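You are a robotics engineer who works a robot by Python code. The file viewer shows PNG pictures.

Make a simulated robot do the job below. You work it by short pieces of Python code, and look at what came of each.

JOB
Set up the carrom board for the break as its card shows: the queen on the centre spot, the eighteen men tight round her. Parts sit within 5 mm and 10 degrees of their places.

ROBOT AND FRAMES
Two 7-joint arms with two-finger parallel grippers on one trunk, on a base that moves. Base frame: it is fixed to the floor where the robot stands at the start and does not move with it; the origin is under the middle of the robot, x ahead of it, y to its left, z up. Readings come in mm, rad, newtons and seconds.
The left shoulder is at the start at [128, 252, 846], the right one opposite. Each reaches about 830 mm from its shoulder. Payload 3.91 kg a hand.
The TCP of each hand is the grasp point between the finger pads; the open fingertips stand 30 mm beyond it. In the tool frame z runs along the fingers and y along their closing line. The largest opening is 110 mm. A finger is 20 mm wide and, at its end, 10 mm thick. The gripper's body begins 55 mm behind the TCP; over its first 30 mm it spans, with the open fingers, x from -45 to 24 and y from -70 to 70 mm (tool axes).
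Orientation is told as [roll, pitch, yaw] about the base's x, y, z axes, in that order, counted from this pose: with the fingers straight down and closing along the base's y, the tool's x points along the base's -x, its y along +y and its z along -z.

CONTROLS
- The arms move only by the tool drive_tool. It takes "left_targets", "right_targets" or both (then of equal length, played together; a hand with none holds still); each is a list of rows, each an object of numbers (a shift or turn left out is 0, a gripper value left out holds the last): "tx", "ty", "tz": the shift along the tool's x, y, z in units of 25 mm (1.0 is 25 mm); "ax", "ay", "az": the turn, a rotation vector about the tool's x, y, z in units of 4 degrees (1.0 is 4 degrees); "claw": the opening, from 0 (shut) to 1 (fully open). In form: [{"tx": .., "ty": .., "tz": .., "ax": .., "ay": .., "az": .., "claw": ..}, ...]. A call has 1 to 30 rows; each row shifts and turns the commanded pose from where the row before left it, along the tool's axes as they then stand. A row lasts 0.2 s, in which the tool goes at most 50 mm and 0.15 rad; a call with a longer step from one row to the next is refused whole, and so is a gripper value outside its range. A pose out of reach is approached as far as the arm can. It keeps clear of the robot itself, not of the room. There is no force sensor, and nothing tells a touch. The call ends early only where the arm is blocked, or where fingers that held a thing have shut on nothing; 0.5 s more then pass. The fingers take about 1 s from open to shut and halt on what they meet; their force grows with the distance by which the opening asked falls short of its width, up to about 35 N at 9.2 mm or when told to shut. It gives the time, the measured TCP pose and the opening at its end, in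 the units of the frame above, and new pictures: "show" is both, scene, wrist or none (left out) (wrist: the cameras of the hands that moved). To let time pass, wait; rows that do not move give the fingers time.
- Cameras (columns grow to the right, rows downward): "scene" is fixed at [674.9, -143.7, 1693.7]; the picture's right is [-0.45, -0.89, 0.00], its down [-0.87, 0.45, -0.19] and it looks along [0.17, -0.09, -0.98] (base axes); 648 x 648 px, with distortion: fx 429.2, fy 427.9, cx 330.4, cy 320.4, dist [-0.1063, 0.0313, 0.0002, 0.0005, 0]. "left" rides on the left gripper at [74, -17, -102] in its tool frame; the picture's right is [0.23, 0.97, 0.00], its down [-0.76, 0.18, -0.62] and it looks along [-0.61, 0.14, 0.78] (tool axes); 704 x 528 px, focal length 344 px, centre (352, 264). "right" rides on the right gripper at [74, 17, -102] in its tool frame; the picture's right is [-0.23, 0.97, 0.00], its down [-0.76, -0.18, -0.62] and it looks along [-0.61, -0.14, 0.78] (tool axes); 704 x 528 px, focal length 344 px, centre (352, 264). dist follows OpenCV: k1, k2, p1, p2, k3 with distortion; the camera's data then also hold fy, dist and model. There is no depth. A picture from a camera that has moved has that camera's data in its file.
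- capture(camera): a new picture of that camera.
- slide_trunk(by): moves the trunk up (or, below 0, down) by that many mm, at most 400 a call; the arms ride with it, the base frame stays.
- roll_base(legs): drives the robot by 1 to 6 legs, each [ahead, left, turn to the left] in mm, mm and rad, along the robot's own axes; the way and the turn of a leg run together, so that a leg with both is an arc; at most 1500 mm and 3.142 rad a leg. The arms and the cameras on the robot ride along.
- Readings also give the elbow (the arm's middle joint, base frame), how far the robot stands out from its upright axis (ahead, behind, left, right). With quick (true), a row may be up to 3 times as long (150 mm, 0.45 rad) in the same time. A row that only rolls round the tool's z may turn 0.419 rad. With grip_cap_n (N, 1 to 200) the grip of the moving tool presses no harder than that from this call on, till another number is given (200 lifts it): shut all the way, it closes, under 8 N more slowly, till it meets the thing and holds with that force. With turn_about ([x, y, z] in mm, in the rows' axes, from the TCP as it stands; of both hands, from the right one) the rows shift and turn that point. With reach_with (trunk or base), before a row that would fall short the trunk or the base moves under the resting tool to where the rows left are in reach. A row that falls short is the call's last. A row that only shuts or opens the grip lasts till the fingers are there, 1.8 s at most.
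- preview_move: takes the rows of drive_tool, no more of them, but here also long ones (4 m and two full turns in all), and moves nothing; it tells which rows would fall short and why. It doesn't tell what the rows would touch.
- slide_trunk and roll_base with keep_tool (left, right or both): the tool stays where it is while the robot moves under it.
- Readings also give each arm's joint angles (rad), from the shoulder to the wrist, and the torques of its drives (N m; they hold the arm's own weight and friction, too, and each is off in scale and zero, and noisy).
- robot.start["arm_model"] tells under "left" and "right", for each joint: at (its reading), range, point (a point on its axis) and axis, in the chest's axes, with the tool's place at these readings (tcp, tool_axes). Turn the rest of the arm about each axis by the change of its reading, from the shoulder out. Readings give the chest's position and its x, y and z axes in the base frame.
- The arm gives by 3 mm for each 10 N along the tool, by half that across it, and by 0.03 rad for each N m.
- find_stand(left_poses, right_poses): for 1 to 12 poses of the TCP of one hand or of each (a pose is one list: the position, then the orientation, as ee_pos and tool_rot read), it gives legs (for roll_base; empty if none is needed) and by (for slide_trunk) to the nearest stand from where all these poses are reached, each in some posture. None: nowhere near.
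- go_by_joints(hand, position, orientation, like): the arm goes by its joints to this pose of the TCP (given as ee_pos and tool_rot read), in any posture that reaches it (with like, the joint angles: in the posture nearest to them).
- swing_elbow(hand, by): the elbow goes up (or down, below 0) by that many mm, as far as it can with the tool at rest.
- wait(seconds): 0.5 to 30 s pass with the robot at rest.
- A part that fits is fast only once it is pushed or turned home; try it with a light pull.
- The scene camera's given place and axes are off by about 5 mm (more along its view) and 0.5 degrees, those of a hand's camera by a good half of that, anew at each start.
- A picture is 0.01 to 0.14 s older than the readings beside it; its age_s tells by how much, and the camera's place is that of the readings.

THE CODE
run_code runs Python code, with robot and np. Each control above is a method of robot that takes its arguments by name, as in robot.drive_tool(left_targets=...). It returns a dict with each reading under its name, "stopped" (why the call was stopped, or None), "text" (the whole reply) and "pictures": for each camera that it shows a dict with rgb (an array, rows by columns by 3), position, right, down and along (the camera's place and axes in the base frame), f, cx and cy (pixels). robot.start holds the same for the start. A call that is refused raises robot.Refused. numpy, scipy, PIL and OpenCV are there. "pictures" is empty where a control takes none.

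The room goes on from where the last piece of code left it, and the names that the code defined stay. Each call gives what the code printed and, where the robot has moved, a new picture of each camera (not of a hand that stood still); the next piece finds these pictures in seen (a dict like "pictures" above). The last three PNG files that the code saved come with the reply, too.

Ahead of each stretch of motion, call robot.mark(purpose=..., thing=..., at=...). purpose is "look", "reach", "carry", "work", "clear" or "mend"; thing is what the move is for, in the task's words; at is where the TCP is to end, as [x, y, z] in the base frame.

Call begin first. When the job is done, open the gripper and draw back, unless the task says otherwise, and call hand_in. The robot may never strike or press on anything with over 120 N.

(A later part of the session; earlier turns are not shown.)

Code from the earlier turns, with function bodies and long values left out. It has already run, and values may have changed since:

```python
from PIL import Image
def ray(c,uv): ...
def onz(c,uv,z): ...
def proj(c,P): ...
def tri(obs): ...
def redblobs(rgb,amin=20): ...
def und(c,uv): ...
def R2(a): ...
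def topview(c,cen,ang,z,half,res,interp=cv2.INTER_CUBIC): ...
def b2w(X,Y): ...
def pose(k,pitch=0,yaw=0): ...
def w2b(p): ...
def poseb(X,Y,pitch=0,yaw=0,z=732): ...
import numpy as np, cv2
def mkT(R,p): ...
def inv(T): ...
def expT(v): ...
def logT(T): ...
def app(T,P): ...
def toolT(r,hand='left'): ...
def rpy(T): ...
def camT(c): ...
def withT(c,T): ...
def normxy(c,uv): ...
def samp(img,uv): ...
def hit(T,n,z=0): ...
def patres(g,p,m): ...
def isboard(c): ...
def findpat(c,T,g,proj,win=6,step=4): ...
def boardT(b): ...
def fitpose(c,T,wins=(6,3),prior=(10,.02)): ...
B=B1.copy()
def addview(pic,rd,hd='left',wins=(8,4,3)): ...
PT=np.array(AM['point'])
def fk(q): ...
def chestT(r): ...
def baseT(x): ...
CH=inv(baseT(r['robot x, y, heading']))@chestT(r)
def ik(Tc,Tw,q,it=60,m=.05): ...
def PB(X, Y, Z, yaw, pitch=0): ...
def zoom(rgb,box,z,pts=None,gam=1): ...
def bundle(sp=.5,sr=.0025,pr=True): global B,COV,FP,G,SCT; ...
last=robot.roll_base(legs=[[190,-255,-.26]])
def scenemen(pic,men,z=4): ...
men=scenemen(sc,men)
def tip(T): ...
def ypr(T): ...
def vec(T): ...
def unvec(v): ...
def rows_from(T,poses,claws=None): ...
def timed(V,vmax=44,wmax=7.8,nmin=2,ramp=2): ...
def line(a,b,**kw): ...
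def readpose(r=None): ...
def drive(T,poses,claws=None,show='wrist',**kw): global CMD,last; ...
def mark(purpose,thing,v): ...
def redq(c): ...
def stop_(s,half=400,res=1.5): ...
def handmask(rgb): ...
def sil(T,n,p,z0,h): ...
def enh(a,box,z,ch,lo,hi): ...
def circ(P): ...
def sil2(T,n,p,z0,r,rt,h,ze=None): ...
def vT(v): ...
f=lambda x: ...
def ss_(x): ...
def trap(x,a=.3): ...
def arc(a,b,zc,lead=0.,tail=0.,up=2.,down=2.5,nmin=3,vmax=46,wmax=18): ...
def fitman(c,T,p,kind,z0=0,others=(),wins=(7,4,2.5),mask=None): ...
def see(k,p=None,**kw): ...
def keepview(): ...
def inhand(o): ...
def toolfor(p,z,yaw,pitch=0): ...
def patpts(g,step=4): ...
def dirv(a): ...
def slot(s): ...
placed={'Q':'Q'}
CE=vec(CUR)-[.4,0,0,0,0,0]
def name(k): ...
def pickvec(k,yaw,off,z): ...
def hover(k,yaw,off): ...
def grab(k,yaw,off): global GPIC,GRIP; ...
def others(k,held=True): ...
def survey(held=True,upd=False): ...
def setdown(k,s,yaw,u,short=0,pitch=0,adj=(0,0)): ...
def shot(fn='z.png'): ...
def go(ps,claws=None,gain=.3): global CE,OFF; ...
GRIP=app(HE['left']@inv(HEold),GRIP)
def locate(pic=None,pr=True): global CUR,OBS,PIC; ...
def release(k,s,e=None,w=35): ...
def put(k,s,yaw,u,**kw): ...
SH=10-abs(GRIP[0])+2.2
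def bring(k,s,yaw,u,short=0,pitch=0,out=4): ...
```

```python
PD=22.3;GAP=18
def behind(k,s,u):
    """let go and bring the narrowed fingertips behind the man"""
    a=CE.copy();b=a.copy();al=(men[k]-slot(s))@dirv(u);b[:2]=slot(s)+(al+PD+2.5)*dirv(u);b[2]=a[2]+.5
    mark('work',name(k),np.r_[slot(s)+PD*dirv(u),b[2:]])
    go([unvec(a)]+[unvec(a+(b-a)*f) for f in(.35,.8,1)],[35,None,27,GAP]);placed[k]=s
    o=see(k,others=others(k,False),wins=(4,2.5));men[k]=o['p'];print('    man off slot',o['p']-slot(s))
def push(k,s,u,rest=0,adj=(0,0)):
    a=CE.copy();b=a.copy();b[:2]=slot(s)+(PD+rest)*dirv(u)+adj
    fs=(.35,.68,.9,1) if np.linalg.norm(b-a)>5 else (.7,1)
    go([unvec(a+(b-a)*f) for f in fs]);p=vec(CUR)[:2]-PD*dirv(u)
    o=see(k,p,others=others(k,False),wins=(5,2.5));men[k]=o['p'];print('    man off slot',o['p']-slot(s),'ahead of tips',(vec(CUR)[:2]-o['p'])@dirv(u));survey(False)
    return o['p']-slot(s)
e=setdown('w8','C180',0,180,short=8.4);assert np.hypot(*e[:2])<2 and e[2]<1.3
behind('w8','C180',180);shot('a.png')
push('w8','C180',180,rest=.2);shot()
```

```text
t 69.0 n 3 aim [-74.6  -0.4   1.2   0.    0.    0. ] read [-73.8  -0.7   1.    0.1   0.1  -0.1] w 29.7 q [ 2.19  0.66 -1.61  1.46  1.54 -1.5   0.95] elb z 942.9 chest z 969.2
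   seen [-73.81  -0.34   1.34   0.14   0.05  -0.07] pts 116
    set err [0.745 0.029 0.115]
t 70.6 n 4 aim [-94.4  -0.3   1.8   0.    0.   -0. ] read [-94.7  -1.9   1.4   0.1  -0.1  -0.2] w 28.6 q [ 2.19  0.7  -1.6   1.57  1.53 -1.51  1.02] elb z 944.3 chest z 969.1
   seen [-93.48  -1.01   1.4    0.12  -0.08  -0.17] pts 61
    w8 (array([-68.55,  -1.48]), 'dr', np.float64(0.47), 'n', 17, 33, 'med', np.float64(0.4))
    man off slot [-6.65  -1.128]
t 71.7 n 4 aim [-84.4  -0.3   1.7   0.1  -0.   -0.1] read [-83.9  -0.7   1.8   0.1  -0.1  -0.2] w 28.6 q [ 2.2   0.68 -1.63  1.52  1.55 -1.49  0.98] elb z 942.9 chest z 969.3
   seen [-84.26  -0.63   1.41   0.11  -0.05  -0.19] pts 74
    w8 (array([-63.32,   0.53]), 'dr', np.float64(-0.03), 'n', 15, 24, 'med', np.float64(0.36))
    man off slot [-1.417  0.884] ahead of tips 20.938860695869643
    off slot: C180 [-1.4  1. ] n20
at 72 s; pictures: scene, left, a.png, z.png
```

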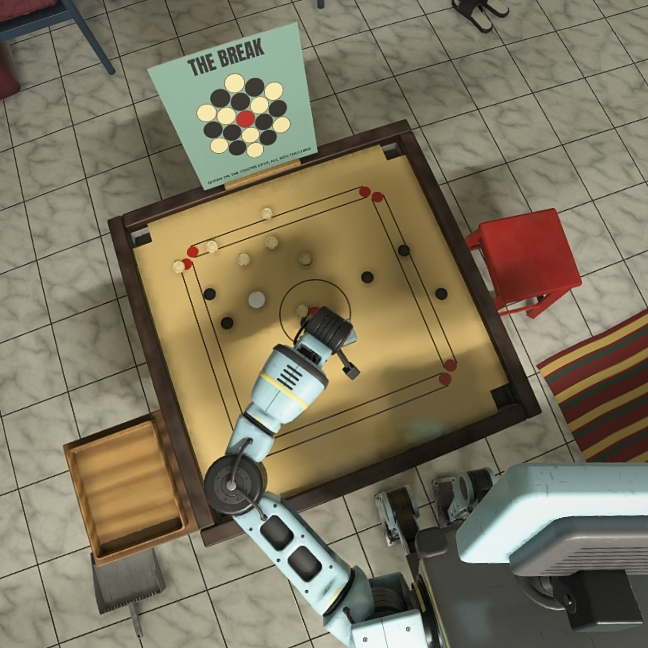

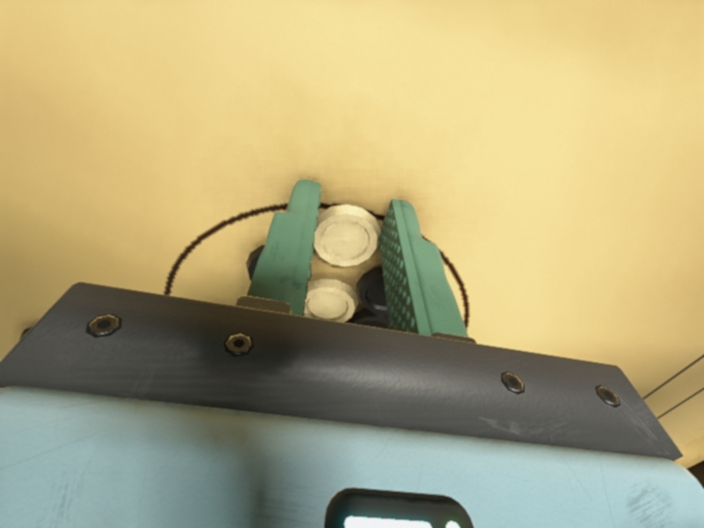

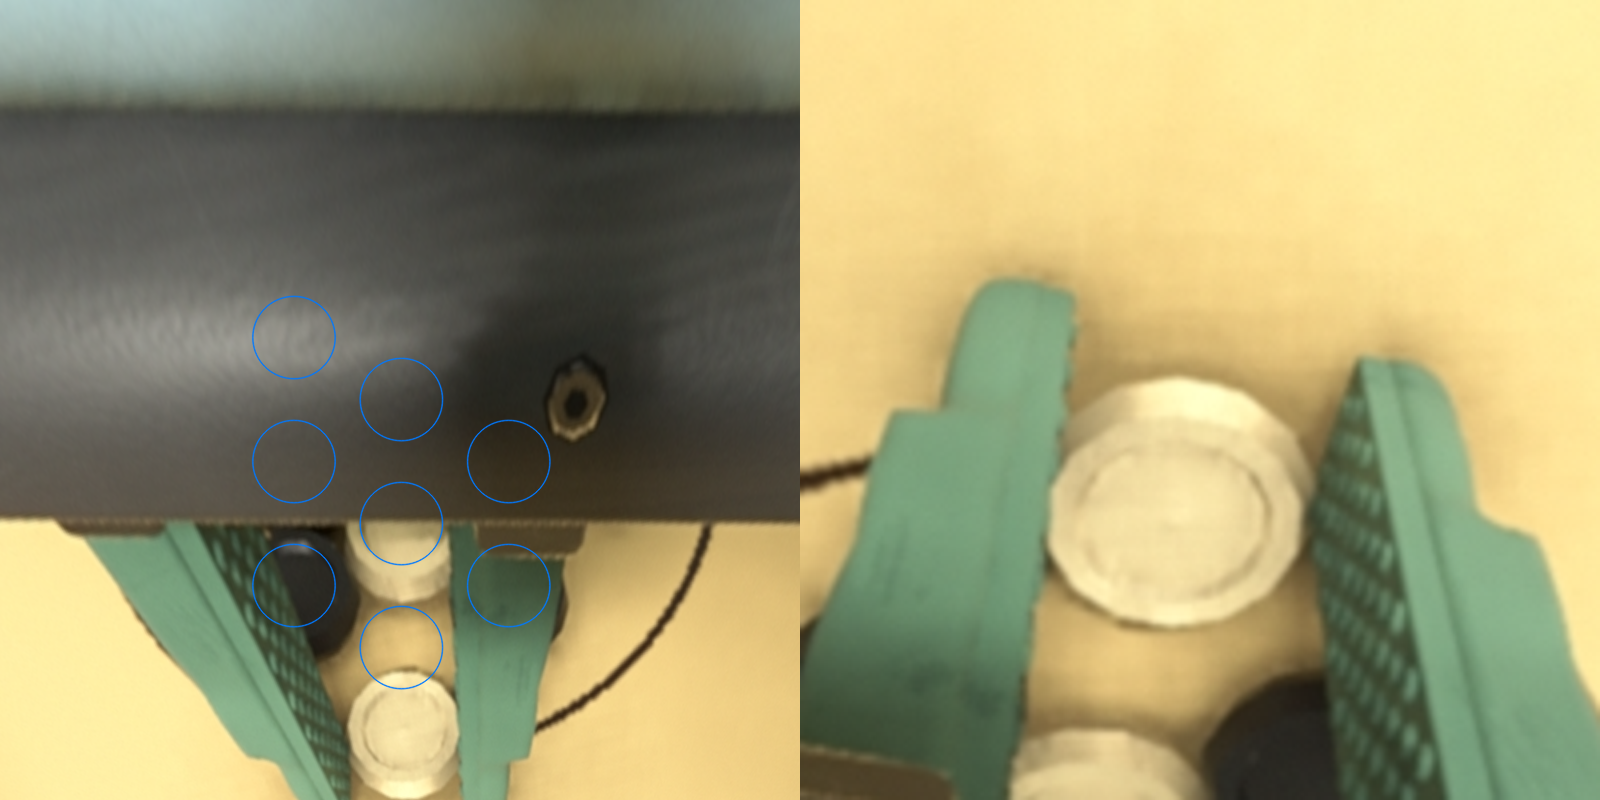

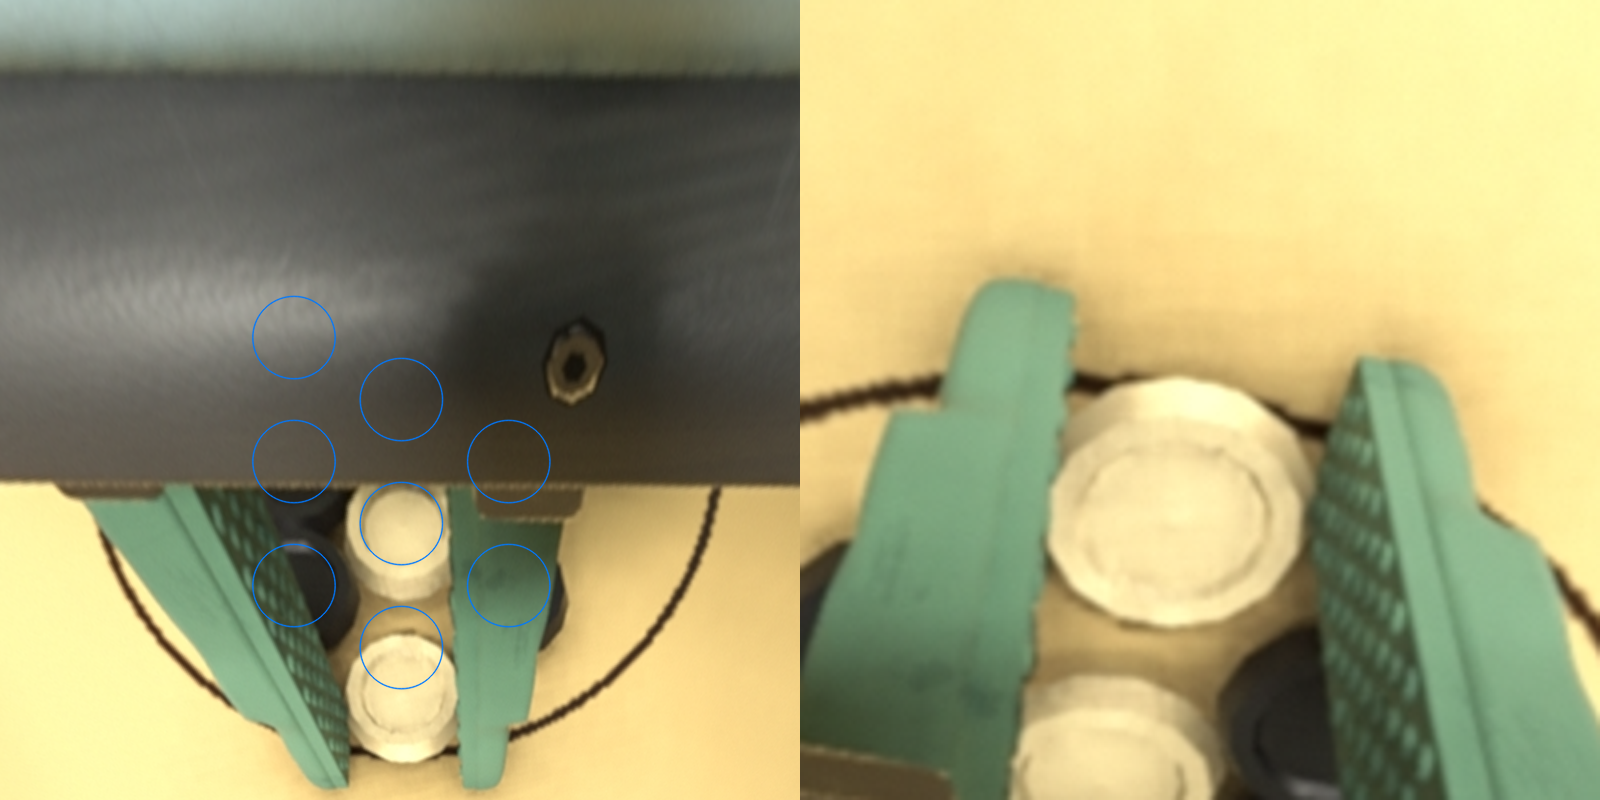

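```python
o=see('w8',vec(CUR)[:2]+[10.3,0]);GRIP=inhand(o);men['w8']=o['p'];print(GRIP,o['p']-slot('C180'),CE)
Image.fromarray(zoom(PIC['rgb'],(252,150,452,330),6,[((0,0,255),o['E'])])).save('z.png')
```

```text
w8 (array([-72.57,  -0.66]), 'dr', np.float64(0.23), 'n', 64, 68, 'med', np.float64(0.12))
[-11.681   0.01   31.416] [-10.675  -0.305] [-84.357  -0.433   1.577   0.078  -0.023  -0.106]
at 72 s; pictures: z.png
```

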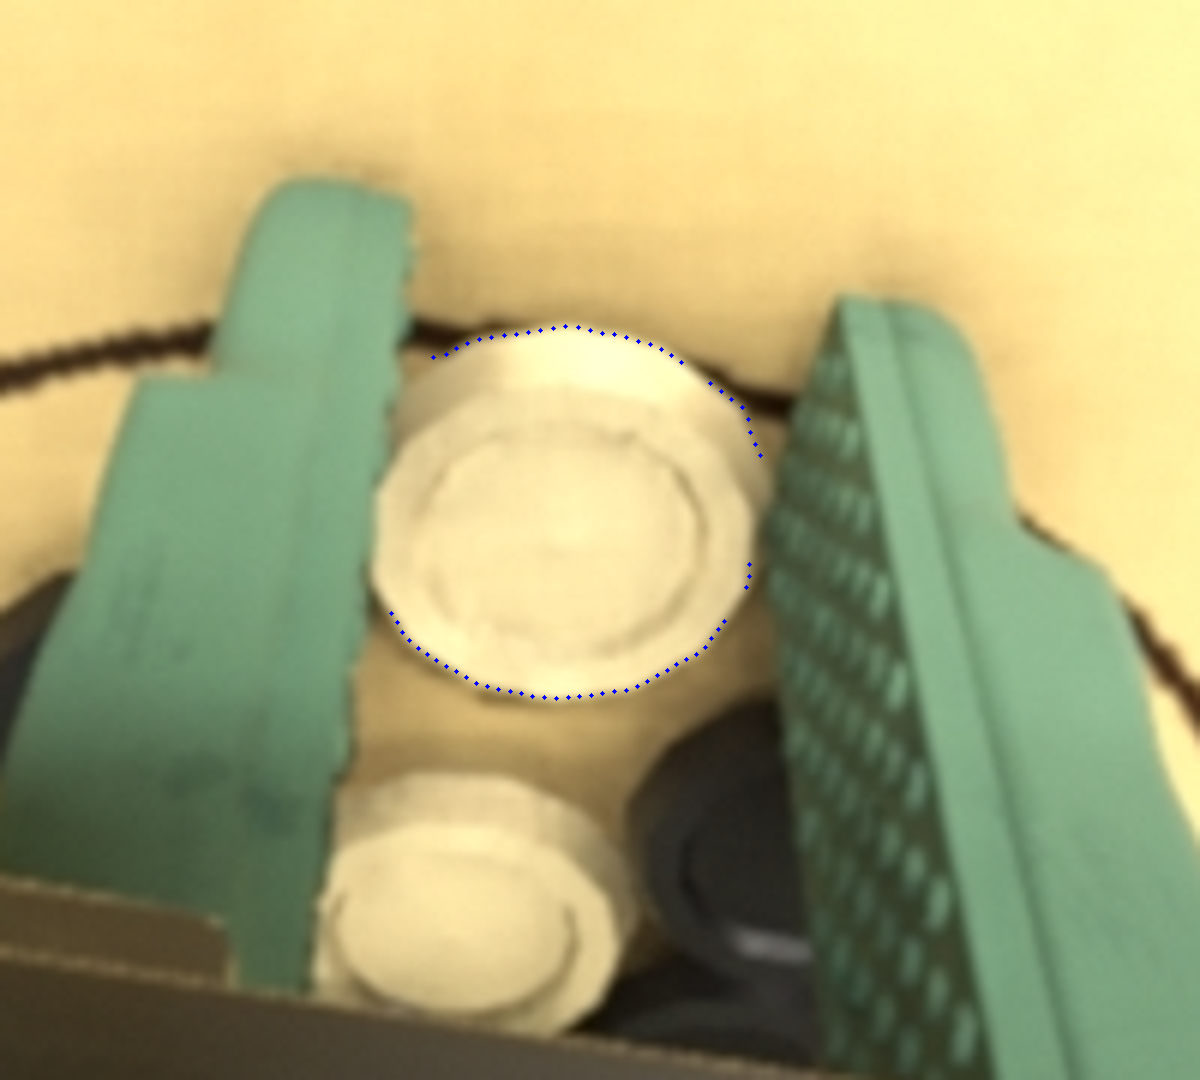

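```python
del placed['w8']
a=CE.copy();b=a.copy();b[:2]=toolfor(slot('C180'),0,0)[:2]+[0,.1];b[2]=1.4
mark('carry','a white man',b)
go([unvec(a+(b-a)*f) for f in(.35,.68,.9,1)],[25,None,None,None]);p=app(CUR,GRIP);o=see('w8',p[:2]);men['w8']=o['p'];e=np.r_[o['p']-slot('C180'),p[2]];print(e)
assert np.hypot(*e[:2])<1.8
release('w8','C180',e);shot()
```

```text
t 72.7 n 4 aim [-73.6  -0.3   1.4   0.1  -0.   -0.1] read [-73.5   0.1   1.6   0.1   0.1  -0.2] w 28.9 q [ 2.2   0.66 -1.62  1.46  1.55 -1.5   0.95] elb z 946.1 chest z 969.3
   seen [-74.36  -0.44   1.38   0.13   0.04  -0.2 ] pts 115
    w8 (array([-62.61,  -0.3 ]), 'dr', np.float64(0.18), 'n', 67, 67, 'med', np.float64(0.14))
[-0.71   0.053 -0.048]
t 73.3 n 1 aim [-73.8  -0.3   1.4   0.1  -0.   -0.1] read [-74.6   0.4   1.3   0.1  -0.1  -0.2] w 34.9 q [ 2.2   0.66 -1.62  1.46  1.55 -1.5   0.95] elb z 944.0 chest z 969.3
   seen [-73.49   0.31   1.33   0.11  -0.05  -0.2 ] pts 121
    off slot: I180 [ 0.6 -0.2] n19; C180 [-0.2 -0.2] n53
at 73 s; pictures: scene, left, z.png
```

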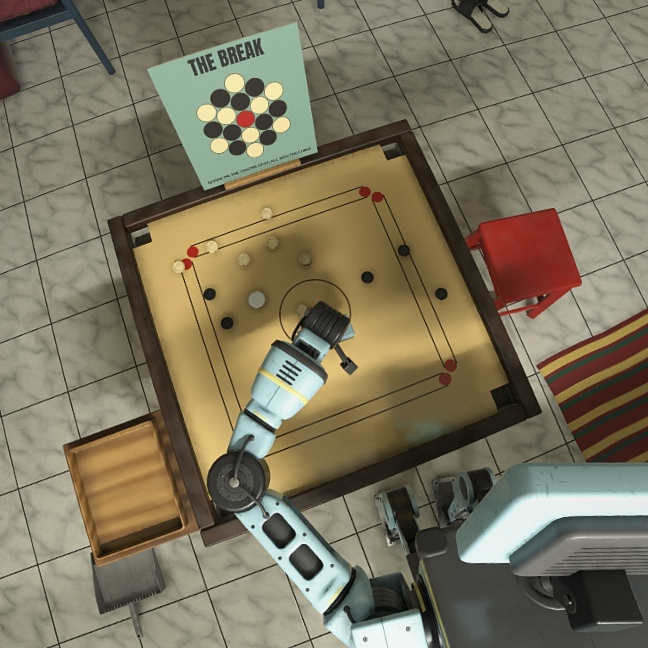

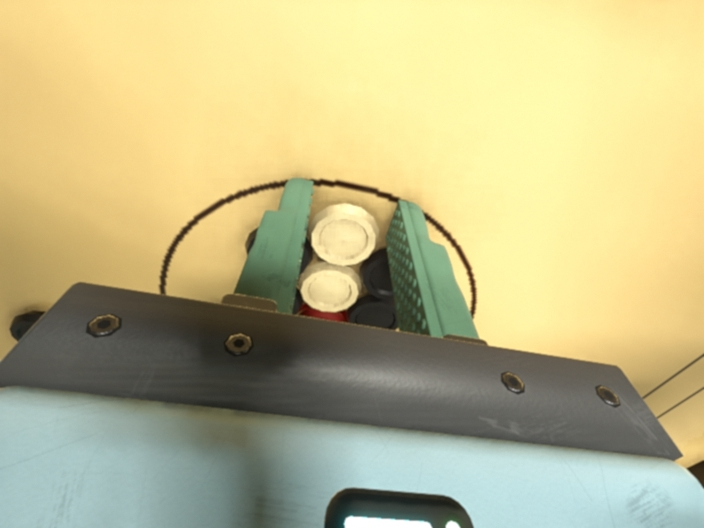

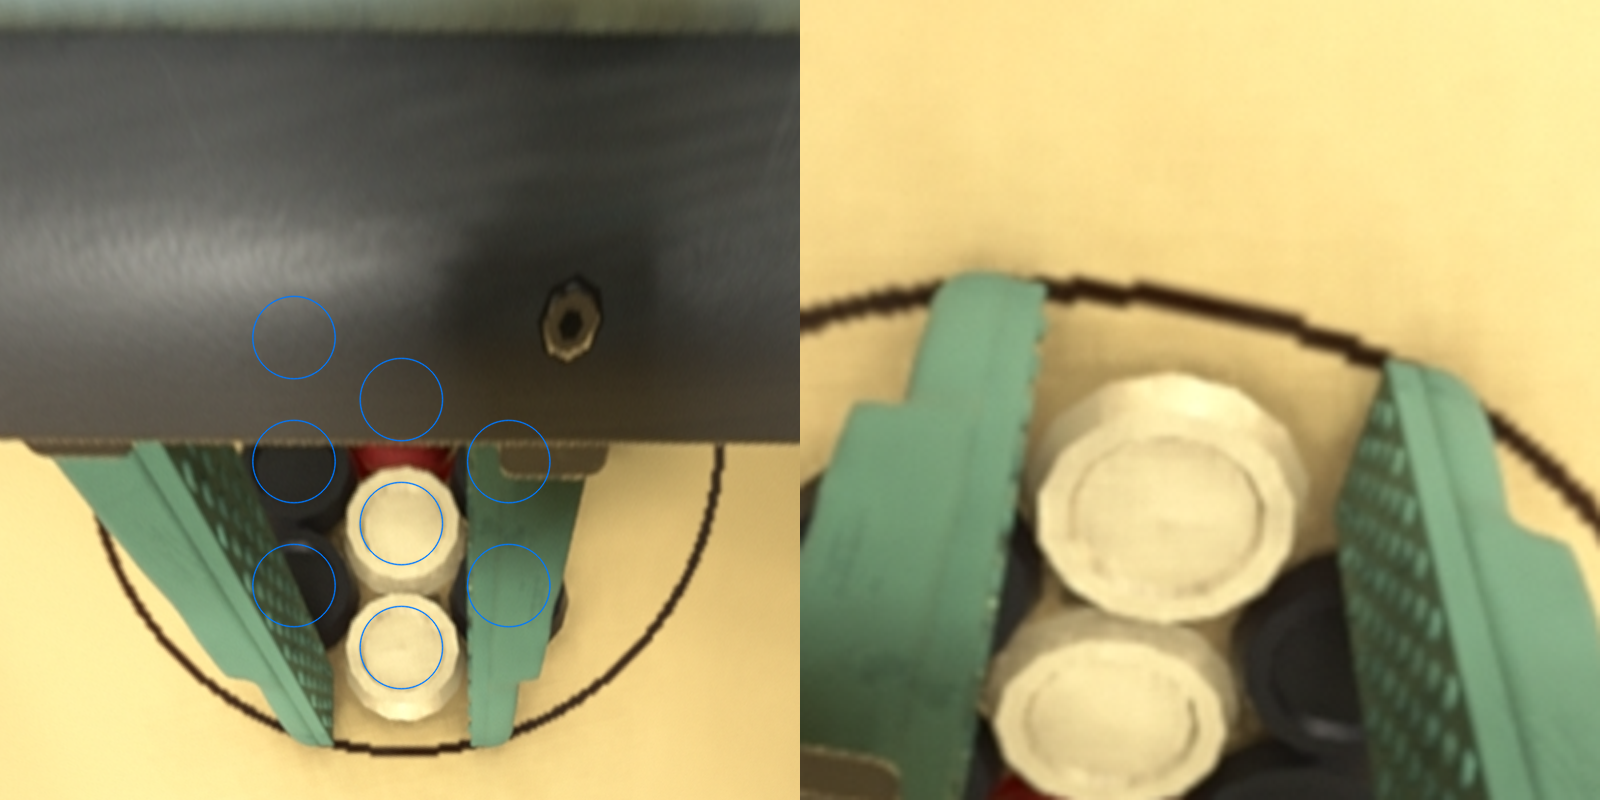

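```python
C0=B[:2].copy();psi=B[3]
def wp(v):
    T=boardT(B)@unvec(np.array(v,float));return [float(x) for x in np.r_[T[:3,3],rpy(T)]]
need={'w1':pickvec('w1',-20,11,1.2),'w2':pickvec('w2',30,11,1.2),'w3':pickvec('w3',30,-11,1.2),'b4':pickvec('b4',-60,-3,1.2),'b5':pickvec('b5',-55,3,1.2),
'C120':np.r_[slot('C120')+15*dirv(120),1.2,0,0,-60],'C240':np.r_[slot('C240')+15*dirv(240),1.2,0,0,60],'E90':np.r_[slot('E90'),1.2,0,0,-90],'C60':np.r_[slot('C60'),1.2,0,0,60]}
bx=np.array(last['robot x, y, heading'])
for ks in (list(need),[k for k in need if k!='w1'],['w1'],['w2'],['w3'],['b4']):
    r=robot.find_stand(left_poses=[wp(need[k]) for k in ks]);print(ks,r['text'].replace('\n',' '))
    if r['legs']:
        p=bx[:2]+R2(bx[2])@np.array(r['legs'][0][:2]);hd=bx[2]+sum(l[2] for l in r['legs'])
        print('    base_b',w2b(p),np.degrees(hd-psi),'shoulder_b',w2b(app(baseT([*p,hd])@CH,PT[1])))
st=[300,-75,-1.05];Tc=baseT(st)@CH;print('base_b',w2b(st),'shoulder_b',w2b(app(Tc,PT[1])))
for k,v in need.items():
    q,e=ik(Tc,boardT(B)@unvec(v),last['left_joint angles']);print('  ',k,round(e,1),q.round(2),app(inv(boardT(B))@Tc,fk(q)[1][3]).round())
s=robot.capture(camera='scene')['pictures']['scene']
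Image.fromarray(zoom(s['rgb'],(280,420,648,648),4,gam=.7)).save('z.png')
```

```text
['w1', 'w2', 'w3', 'b4', 'b5', 'C120', 'C240', 'E90', 'C60'] legs: None by: None
['w2', 'w3', 'b4', 'b5', 'C120', 'C240', 'E90', 'C60'] legs: [[150.0, 150.0, 0.0], [0.0, 0.0, -0.524]] by: 100.0
    base_b [-544.475  -11.251] -38.823006478774055 shoulder_b [-310.182  123.797]
['w1'] legs: [[825.0, 900.0, 0.0], [0.0, 0.0, -1.571]] by: 0.0
    base_b [237.319 626.654] -98.81168762897124 shoulder_b [471.447 491.321]
['w2'] legs: [[150.0, 225.0, 0.0], [0.0, 0.0, -0.524]] by: 100.0
    base_b [-533.001   62.866] -38.823006478774055 shoulder_b [-298.708  197.915]
['w3'] legs: [[150.0, 225.0, 0.0], [0.0, 0.0, -0.262]] by: 0.0
    base_b [-533.001   62.866] -23.811512246346485 shoulder_b [-341.683  253.991]
['b4'] legs: [[75.0, -75.0, 0.0], [0.0, 0.0, -0.524]] by: -100.0
    base_b [-653.014 -222.129] -38.823006478774055 shoulder_b [-418.721  -87.08 ]
base_b [-589.133   78.966] shoulder_b [-327.926  148.982]
   w1 0.0 [ 2.18  1.11 -1.62  0.79  1.62 -1.48  0.26] [  5. 178. 246.]
   w2 0.0 [ 2.19  1.53 -1.64  1.16  1.62 -1.46  1.09] [-36. 312. 253.]
   w3 0.0 [ 2.2   1.67 -1.67  1.07  1.64 -1.46  0.86] [-61. 350. 254.]
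   b4 0.0 [ 2.2   0.67 -1.61  1.11  1.57 -1.5   0.33] [-15.  32. 244.]
   b5 0.0 [ 2.2   0.58 -1.62  1.44  1.55 -1.5   0.83] [-26.   6. 244.]
   C120 0.0 [ 2.2   1.75 -1.67  2.35  1.48 -1.47  0.49] [-78. 371. 255.]
   C240 0.0 [ 2.18  1.3  -1.63  2.13  1.5  -1.49  2.82] [ -6. 239. 249.]
   E90 0.0 [ 2.2   1.68 -1.66  2.2   1.5  -1.47 -0.11] [-64. 354. 254.]
   C60 0.0 [ 2.19  1.66 -1.64  2.09  1.52 -1.47  2.42] [-59. 347. 255.]
at 73 s; pictures: scene, z.png
```

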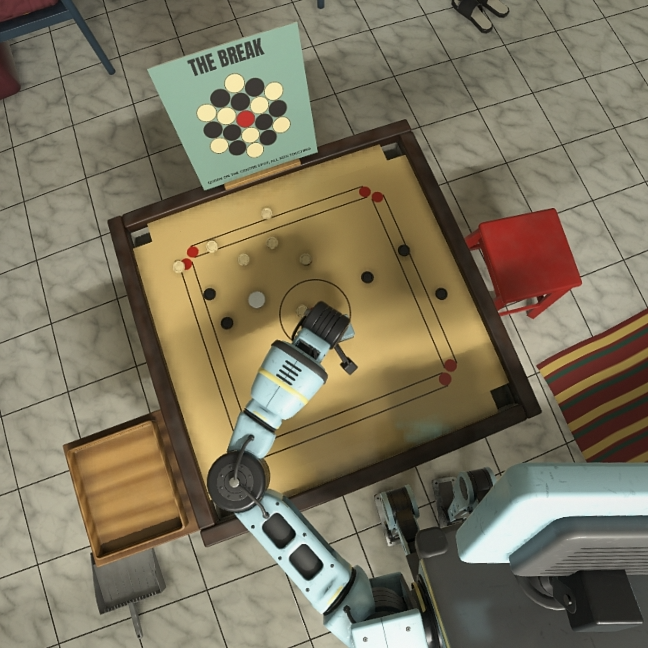

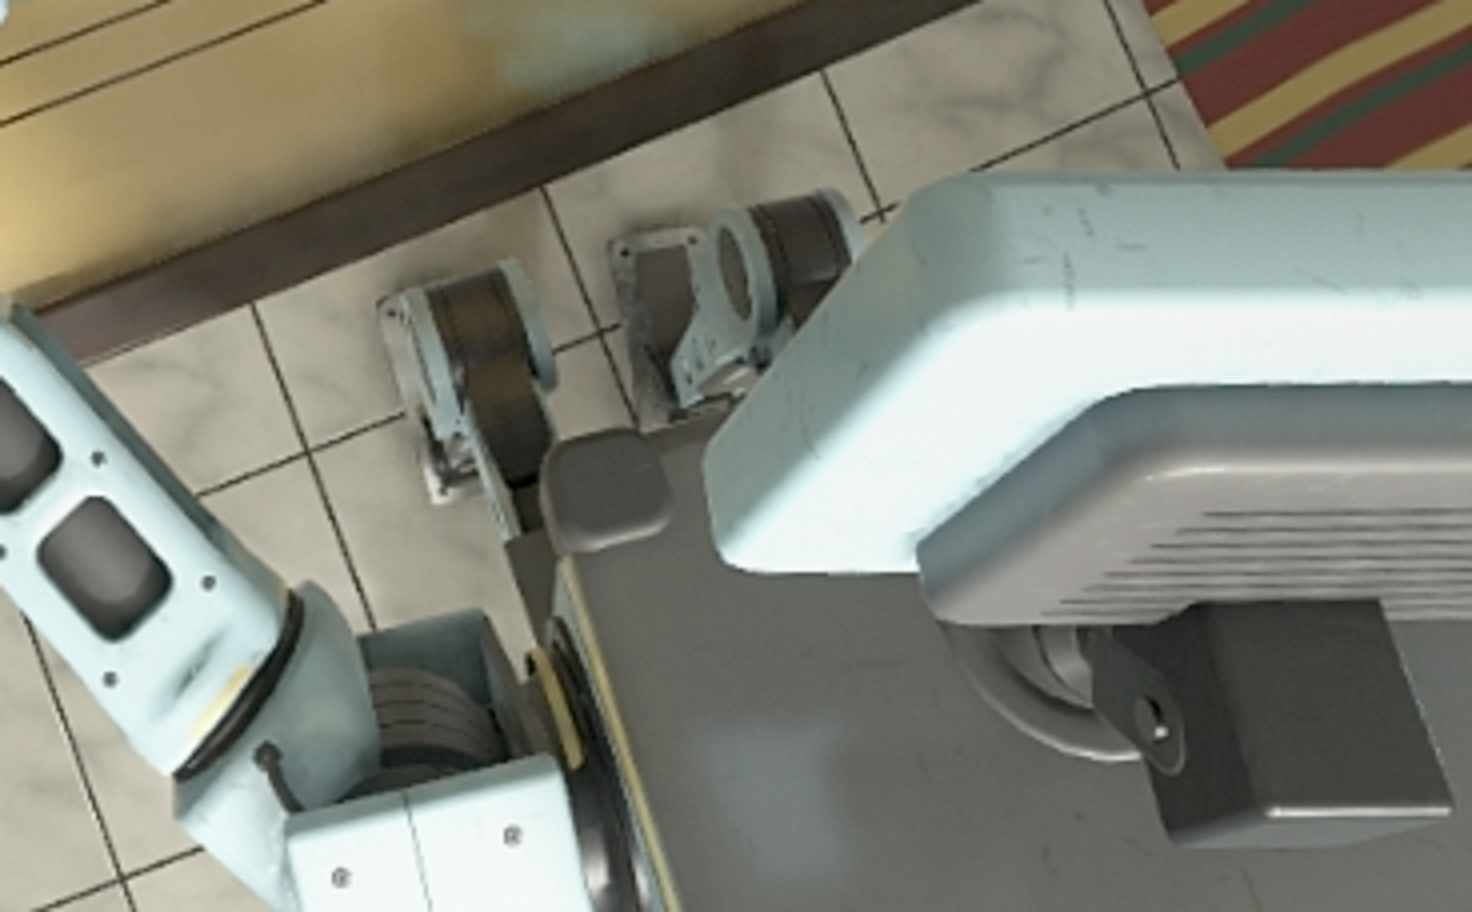

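```python
v=CE.copy();v[2]=65
mark('clear','a white man',v)
go([unvec(CE+(v-CE)*f) for f in(.15,.6,1)],[None,None,52]);keepview();survey(False);shot('a.png')
bx=np.array(last['robot x, y, heading']);tg=np.r_[b2w(-594,72),psi+np.radians(-53.6)]
th=tg[2]-bx[2];d=R2(-bx[2])@(tg[:2]-bx[:2]);leg=R2(-th/2)@d*(th/2)/np.sin(th/2);print(leg,th)
for f in np.linspace(.2,1,5):
    t=th*f;p=bx[:2]+R2(bx[2]+t/2)@leg*f*np.sin(t/2)/(t/2);print(w2b(p),w2b(p+R2(bx[2]+t)@[55,160]),w2b(p+R2(bx[2]+t)@[200,150]))
mark('reach','a black man',pickvec('b5',-55,3,1.2))
last=robot.roll_base(legs=[[float(leg[0]),float(leg[1]),float(th)]]);print(last['text'])
locate();print('shoulder_b',w2b(app(chestT(last),PT[1])),'base_b',w2b(last['robot x, y, heading']),vec(readpose()))
```

```text
t 74.4 n 3 aim [-73.8  -0.2  65.    0.1  -0.   -0.1] read [-72.9  -0.3  64.6   0.1  -0.1  -0.2] w 52.1 q [ 2.28  0.66 -1.56  1.46  1.6  -1.61  0.95] elb z 969.7 chest z 969.3
   seen [-73.23  -0.75  65.14   0.07  -0.11  -0.21] pts 218
    off slot: Q [0.6 0. ] n47; I180 [ 0.3 -0.4] n32; I240 [-0.3 -0.3] n31; I120 [-0.6 -0.1] n37; I60 [0.2 0.6] n58; E210 [ 0.1 -0.2] n30; E150 [ 0.4 -0.3] n60; C180 [-0.3 -0.3] n60
[ -4.07  247.658] -0.7819071904912632
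[-705.082  -88.193] [-603.899   47.405] [-468.859   -6.348]
[-687.107  -42.085] [-566.039   76.1  ] [-441.019    1.971]
[-662.17     0.661] [-524.173   98.547] [-412.224    5.852]
[-630.88    39.001] [-479.321  114.201] [-383.175    5.201]
[-594.   72.] [-432.579  122.678] [-354.582    0.034]
time_s: 77.2
left_ee_pos: [804.8, -493.9, 794.1]
left_tool_rot: [0.001, -0.003, -0.89]
left_width: 52.1
left_joint angles: [2.283, 0.66, -1.559, 1.464, 1.602, -1.616, 0.949]
left_joint torques: [19.46, -0.06, 8.35, -0.37, 0.08, 0.08, -0.02]
left_elbow: [857.7, -190.1, 971.3]
right_ee_pos: [186.9, -670.1, 1076.3]
right_tool_rot: [0.001, -0.001, -1.038]
right_width: 109.8
right_joint angles: [0.456, 2.299, 0.588, 1.599, 2.309, -1.785, 0.41]
right_joint torques: [8.87, 10.33, 6.81, -5.28, 0.02, -0.17, -0.08]
right_elbow: [-38.6, -477.0, 1177.1]
trunk travel left (down, up): [-215.0, 299.0]
robot x, y, heading: [297.9, -85.1, -1.039]
stands out: [665.0, 323.0, 501.0, 568.0]
chest position: [335.7, -154.4, 969.2]
chest axes: [[0.3994, -0.6781, -0.617], [0.8616, 0.5076, -0.0001], [0.3133, -0.5316, 0.787]]
   seen [ -40.07 -280.45   65.19    0.14   -0.16  -44.8 ] pts 178
shoulder_b [-333.824  142.699] base_b [-590.097   68.695] [ -40.804 -281.255   64.857    0.057   -0.172  -44.61 ]
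at 77 s; pictures: scene, right, left, a.png
```

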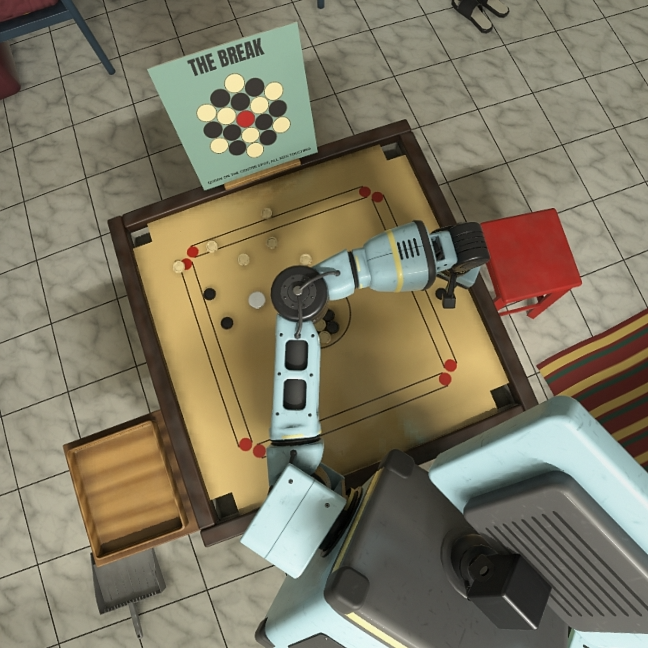

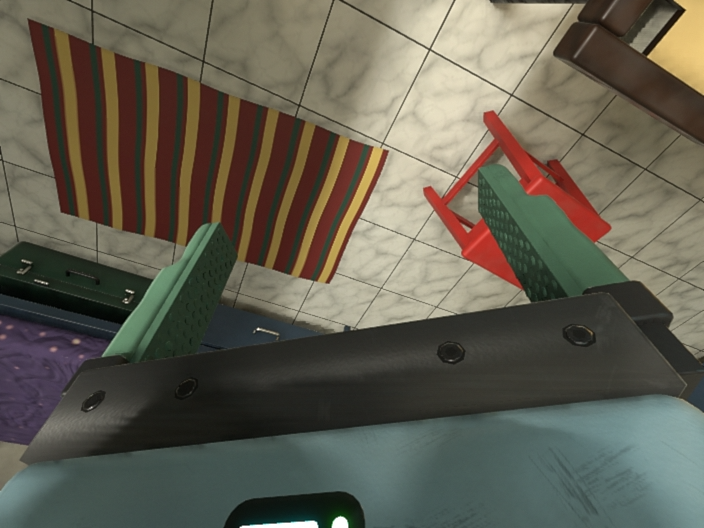

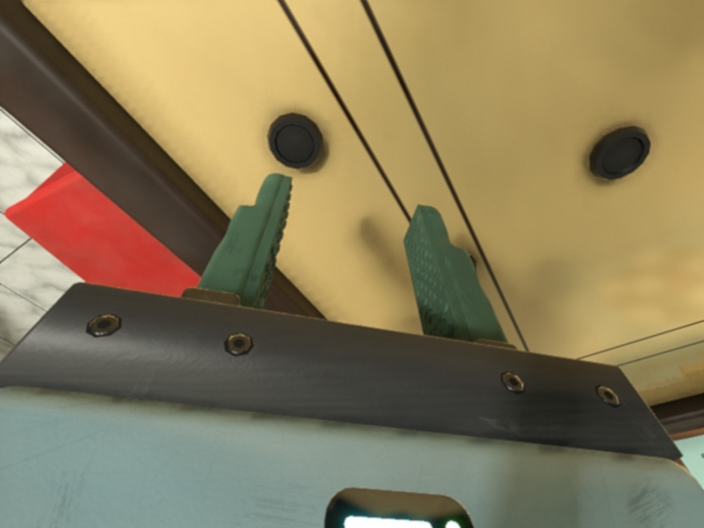

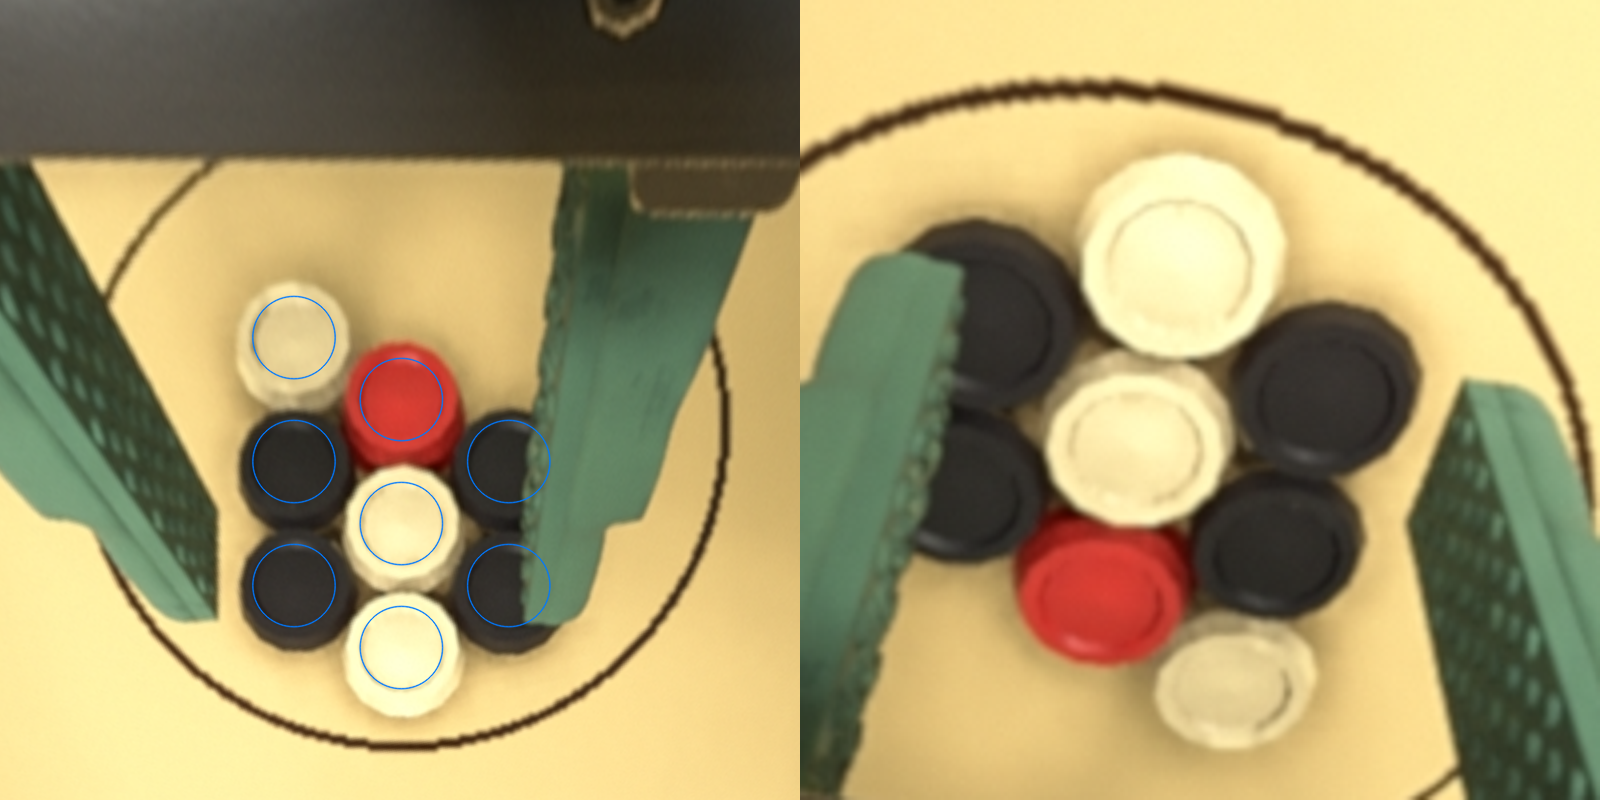

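```python
CE=vec(CUR);CE[3:5]*=.5
o=see('b5');men['b5']=o['p']
def pickvec(k,yaw,off,z,pitch=0): return np.r_[men[k]-off*dirv(yaw),z,0,pitch,yaw]
def hover(k,yaw,off,pitch=0):
    mark('reach',name(k),pickvec(k,yaw,off,1.3,pitch))
    if CE[2]>30: ps=arc(CE,pickvec(k,yaw,off,15,pitch),CE[2],down=4,nmin=4);cl=None
    else: ps=arc(CE,pickvec(k,yaw,off,15,pitch),26,lead=1.2,up=2.2,down=2.5,nmin=5);cl=[None,None,44]+[52]*(len(ps)-3)
    go(ps,cl);keepview()
    o=see(k);assert o and o['n']>45 and np.linalg.norm(o['p']-men[k])<4,'man not where expected'
    men[k]=o['p']
hover('b5',-52,3);grab('b5',-52,3);bring('b5','E90',-90,90);shot()
```

```text
b5 (array([ -63.19, -302.03]), 'dr', np.float64(0.0), 'n', 82, 95, 'med', np.float64(0.11))
t 78.4 n 4 aim [ -65.  -299.7   15.     0.     0.   -52. ] read [ -65.5 -299.6   14.7    0.1    0.2  -52.1] w 52.1 q [ 2.19  0.59 -1.58  1.45  1.54 -1.54  0.88] elb z 943.9 chest z 969.2
   seen [ -64.86 -299.83   14.67    0.18    0.1   -52.14] pts 132
    b5 (array([ -62.62, -302.02]), 'dr', np.float64(0.07), 'n', 74, 85, 'med', np.float64(0.13))
t 79.7 n 4 aim [ -64.5 -299.7    1.2    0.     0.   -52. ] read [ -64.2 -299.5    1.6    0.1    0.2  -52.1] w 30.1 q [ 2.17  0.59 -1.58  1.44  1.52 -1.52  0.87] elb z 938.1 chest z 969.2
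   seen [ -63.96 -299.12    1.25    0.12    0.13  -52.13] pts 118
    b5 (array([ -61.6 , -301.71]), 'dr', np.float64(-0.01), 'n', 60, 62, 'med', np.float64(0.12))
    grip [-3.493  0.268 31.238]
t 82.9 n 14 aim [ -0.2  60.8   8.2   0.    0.  -90. ] read [ -1.   60.5   7.1  -0.1  -0.2 -89.7] w 30.1 q [ 2.18  1.72 -1.62  2.2   1.52 -1.48 -0.15] elb z 957.1 chest z 968.5
   seen [ -0.52  61.26   7.39   0.05  -0.19 -89.68] pts 161
    held at [-0.332  4.426] 6.167952124334597
    b5 (array([-0.19, 57.85]), 'dr', np.float64(-0.03), 'n', 40, 48, 'med', np.float64(0.18))
    off slot: I60 [-0.2  0.2] n23; E150 [-0.3  0.3] n37; C180 [-1.5 -0.4] n31
at 83 s; pictures: scene, left, z.png
```

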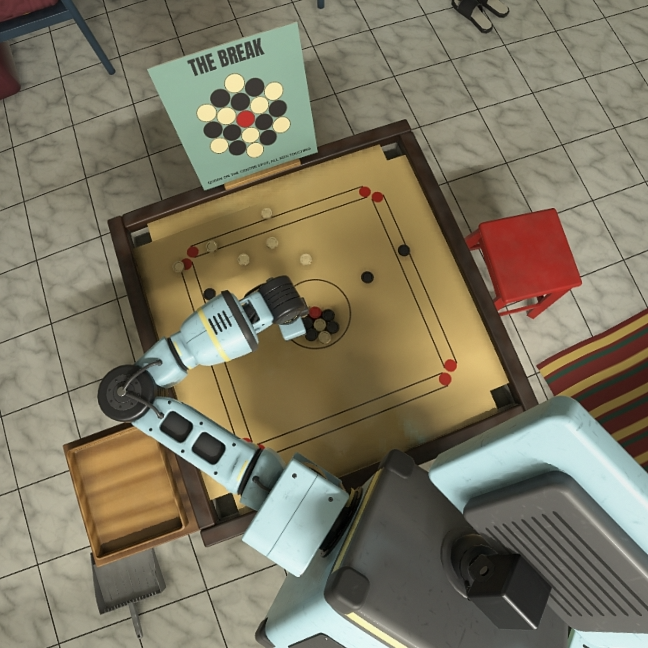

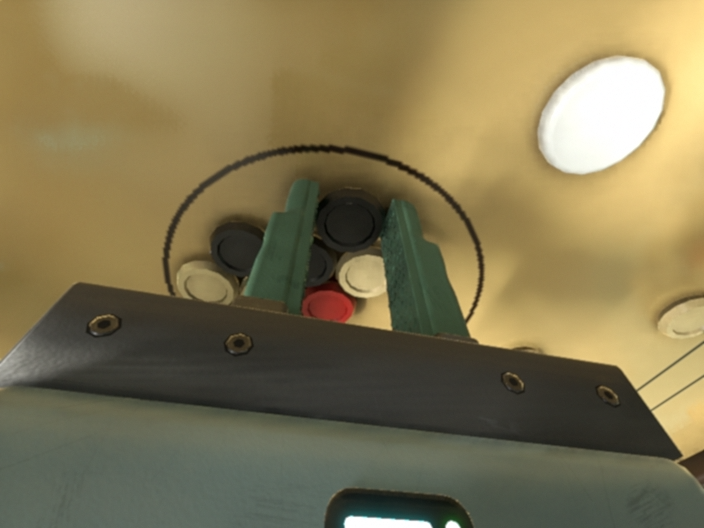

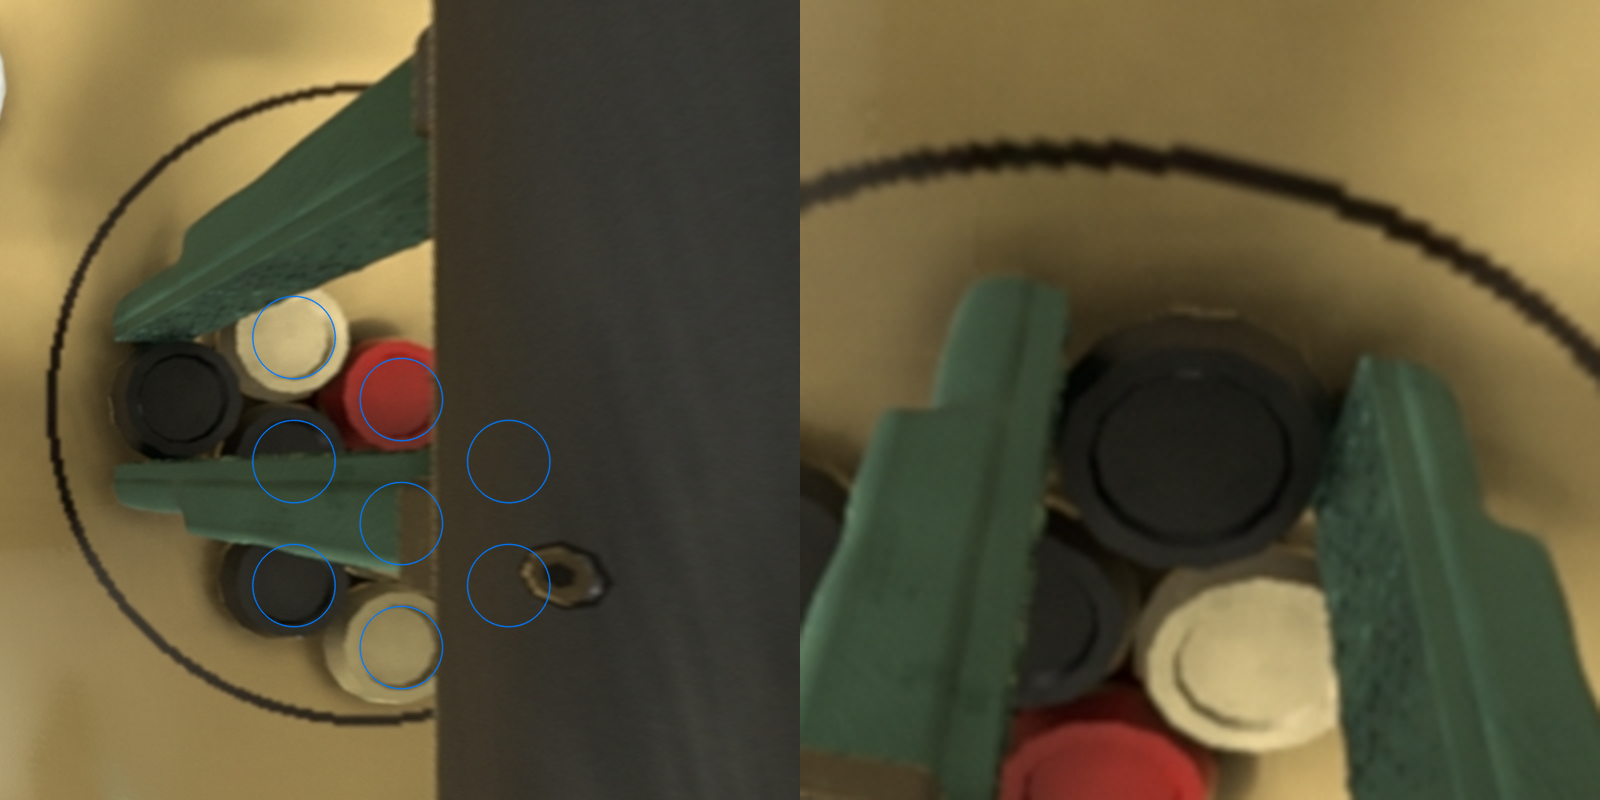

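```python
put('b5','E90',-90,90,adj=(-.2,-.2))
hover('w6',-58,-3);grab('w6',-58,-3);bring('w6','I300',-30,330);shot()
```

```text
t 83.8 n 3 aim [ -0.4  56.6   1.2   0.    0.  -90. ] read [  0.1  54.9   2.1   0.1  -0.1 -90.2] w 30.1 q [ 2.16  1.7  -1.62  2.19  1.51 -1.46 -0.15] elb z 955.0 chest z 968.5
   seen [  0.09  57.02   1.25   0.08  -0.1  -90.14] pts 157
    set err [0.454 0.376 0.019]
t 84.4 n 1 aim [ -0.2  56.8   1.2   0.   -0.  -90. ] read [  0.1  54.9   2.2   0.1  -0.1 -90.2] w 34.8 q [ 2.16  1.7  -1.62  2.19  1.51 -1.46 -0.15] elb z 955.0 chest z 968.5
   seen [  0.24  55.85   1.49   0.09  -0.11 -90.14] pts 157
    off slot: Q [ 0.8 -0.1] n19; I60 [-0.1  0.3] n30; E150 [-0.6  0.5] n37; C180 [-1. -1.] n18; E90 [ 0.8 -0.8] n28
t 86.4 n 7 aim [135.6 -28.8  15.    0.    0.  -58. ] read [135.8 -29.6  16.1  -0.1  -0.1 -57.8] w 51.7 q [ 2.21  1.31 -1.6   1.55  1.57 -1.52  0.16] elb z 952.9 chest z 968.4
   seen [133.87 -29.15  15.01   0.    -0.05 -57.74] pts 129
    w6 (array([133.46, -25.62]), 'dr', np.float64(0.33), 'n', 88, 92, 'med', np.float64(0.09))
t 87.9 n 4 aim [135.1 -28.2   1.2   0.    0.  -58. ] read [135.4 -27.2   1.9  -0.1   0.1 -57.8] w 28.8 q [ 2.18  1.31 -1.61  1.54  1.56 -1.48  0.15] elb z 947.7 chest z 968.4
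   seen [135.55 -27.61   1.79  -0.07   0.05 -57.77] pts 112
    w6 (array([134.09, -25.24]), 'dr', np.float64(0.32), 'n', 61, 62, 'med', np.float64(0.1))
    grip [ 2.781  0.034 31.795]
t 89.8 n 7 aim [ 21.5 -30.6   8.8   0.    0.  -30. ] read [ 22.8 -31.3   8.4  -0.2   0.3 -30.1] w 28.8 q [ 2.15  1.42 -1.56  2.    1.53 -1.5   0.98] elb z 949.0 chest z 968.4
   seen [ 21.07 -30.9    8.62  -0.21   0.25 -30.06] pts 149
    held at [ 3.072 -2.285] 6.840156911182035
    w6 (array([ 18.65, -29.49]), 'dr', np.float64(0.39), 'n', 62, 62, 'med', np.float64(0.09))
    off slot: Q [ 1. -0.] n66; I180 [-0.1 -0. ] n43; I240 [ 0.7 -0.8] n38; I120 [-0.7 -0.1] n25; I60 [0.  0.1] n60; E210 [-0.5  0.3] n26; E90 [-0.1 -1.1] n58
at 90 s; pictures: scene, left, a.png, z.png
```

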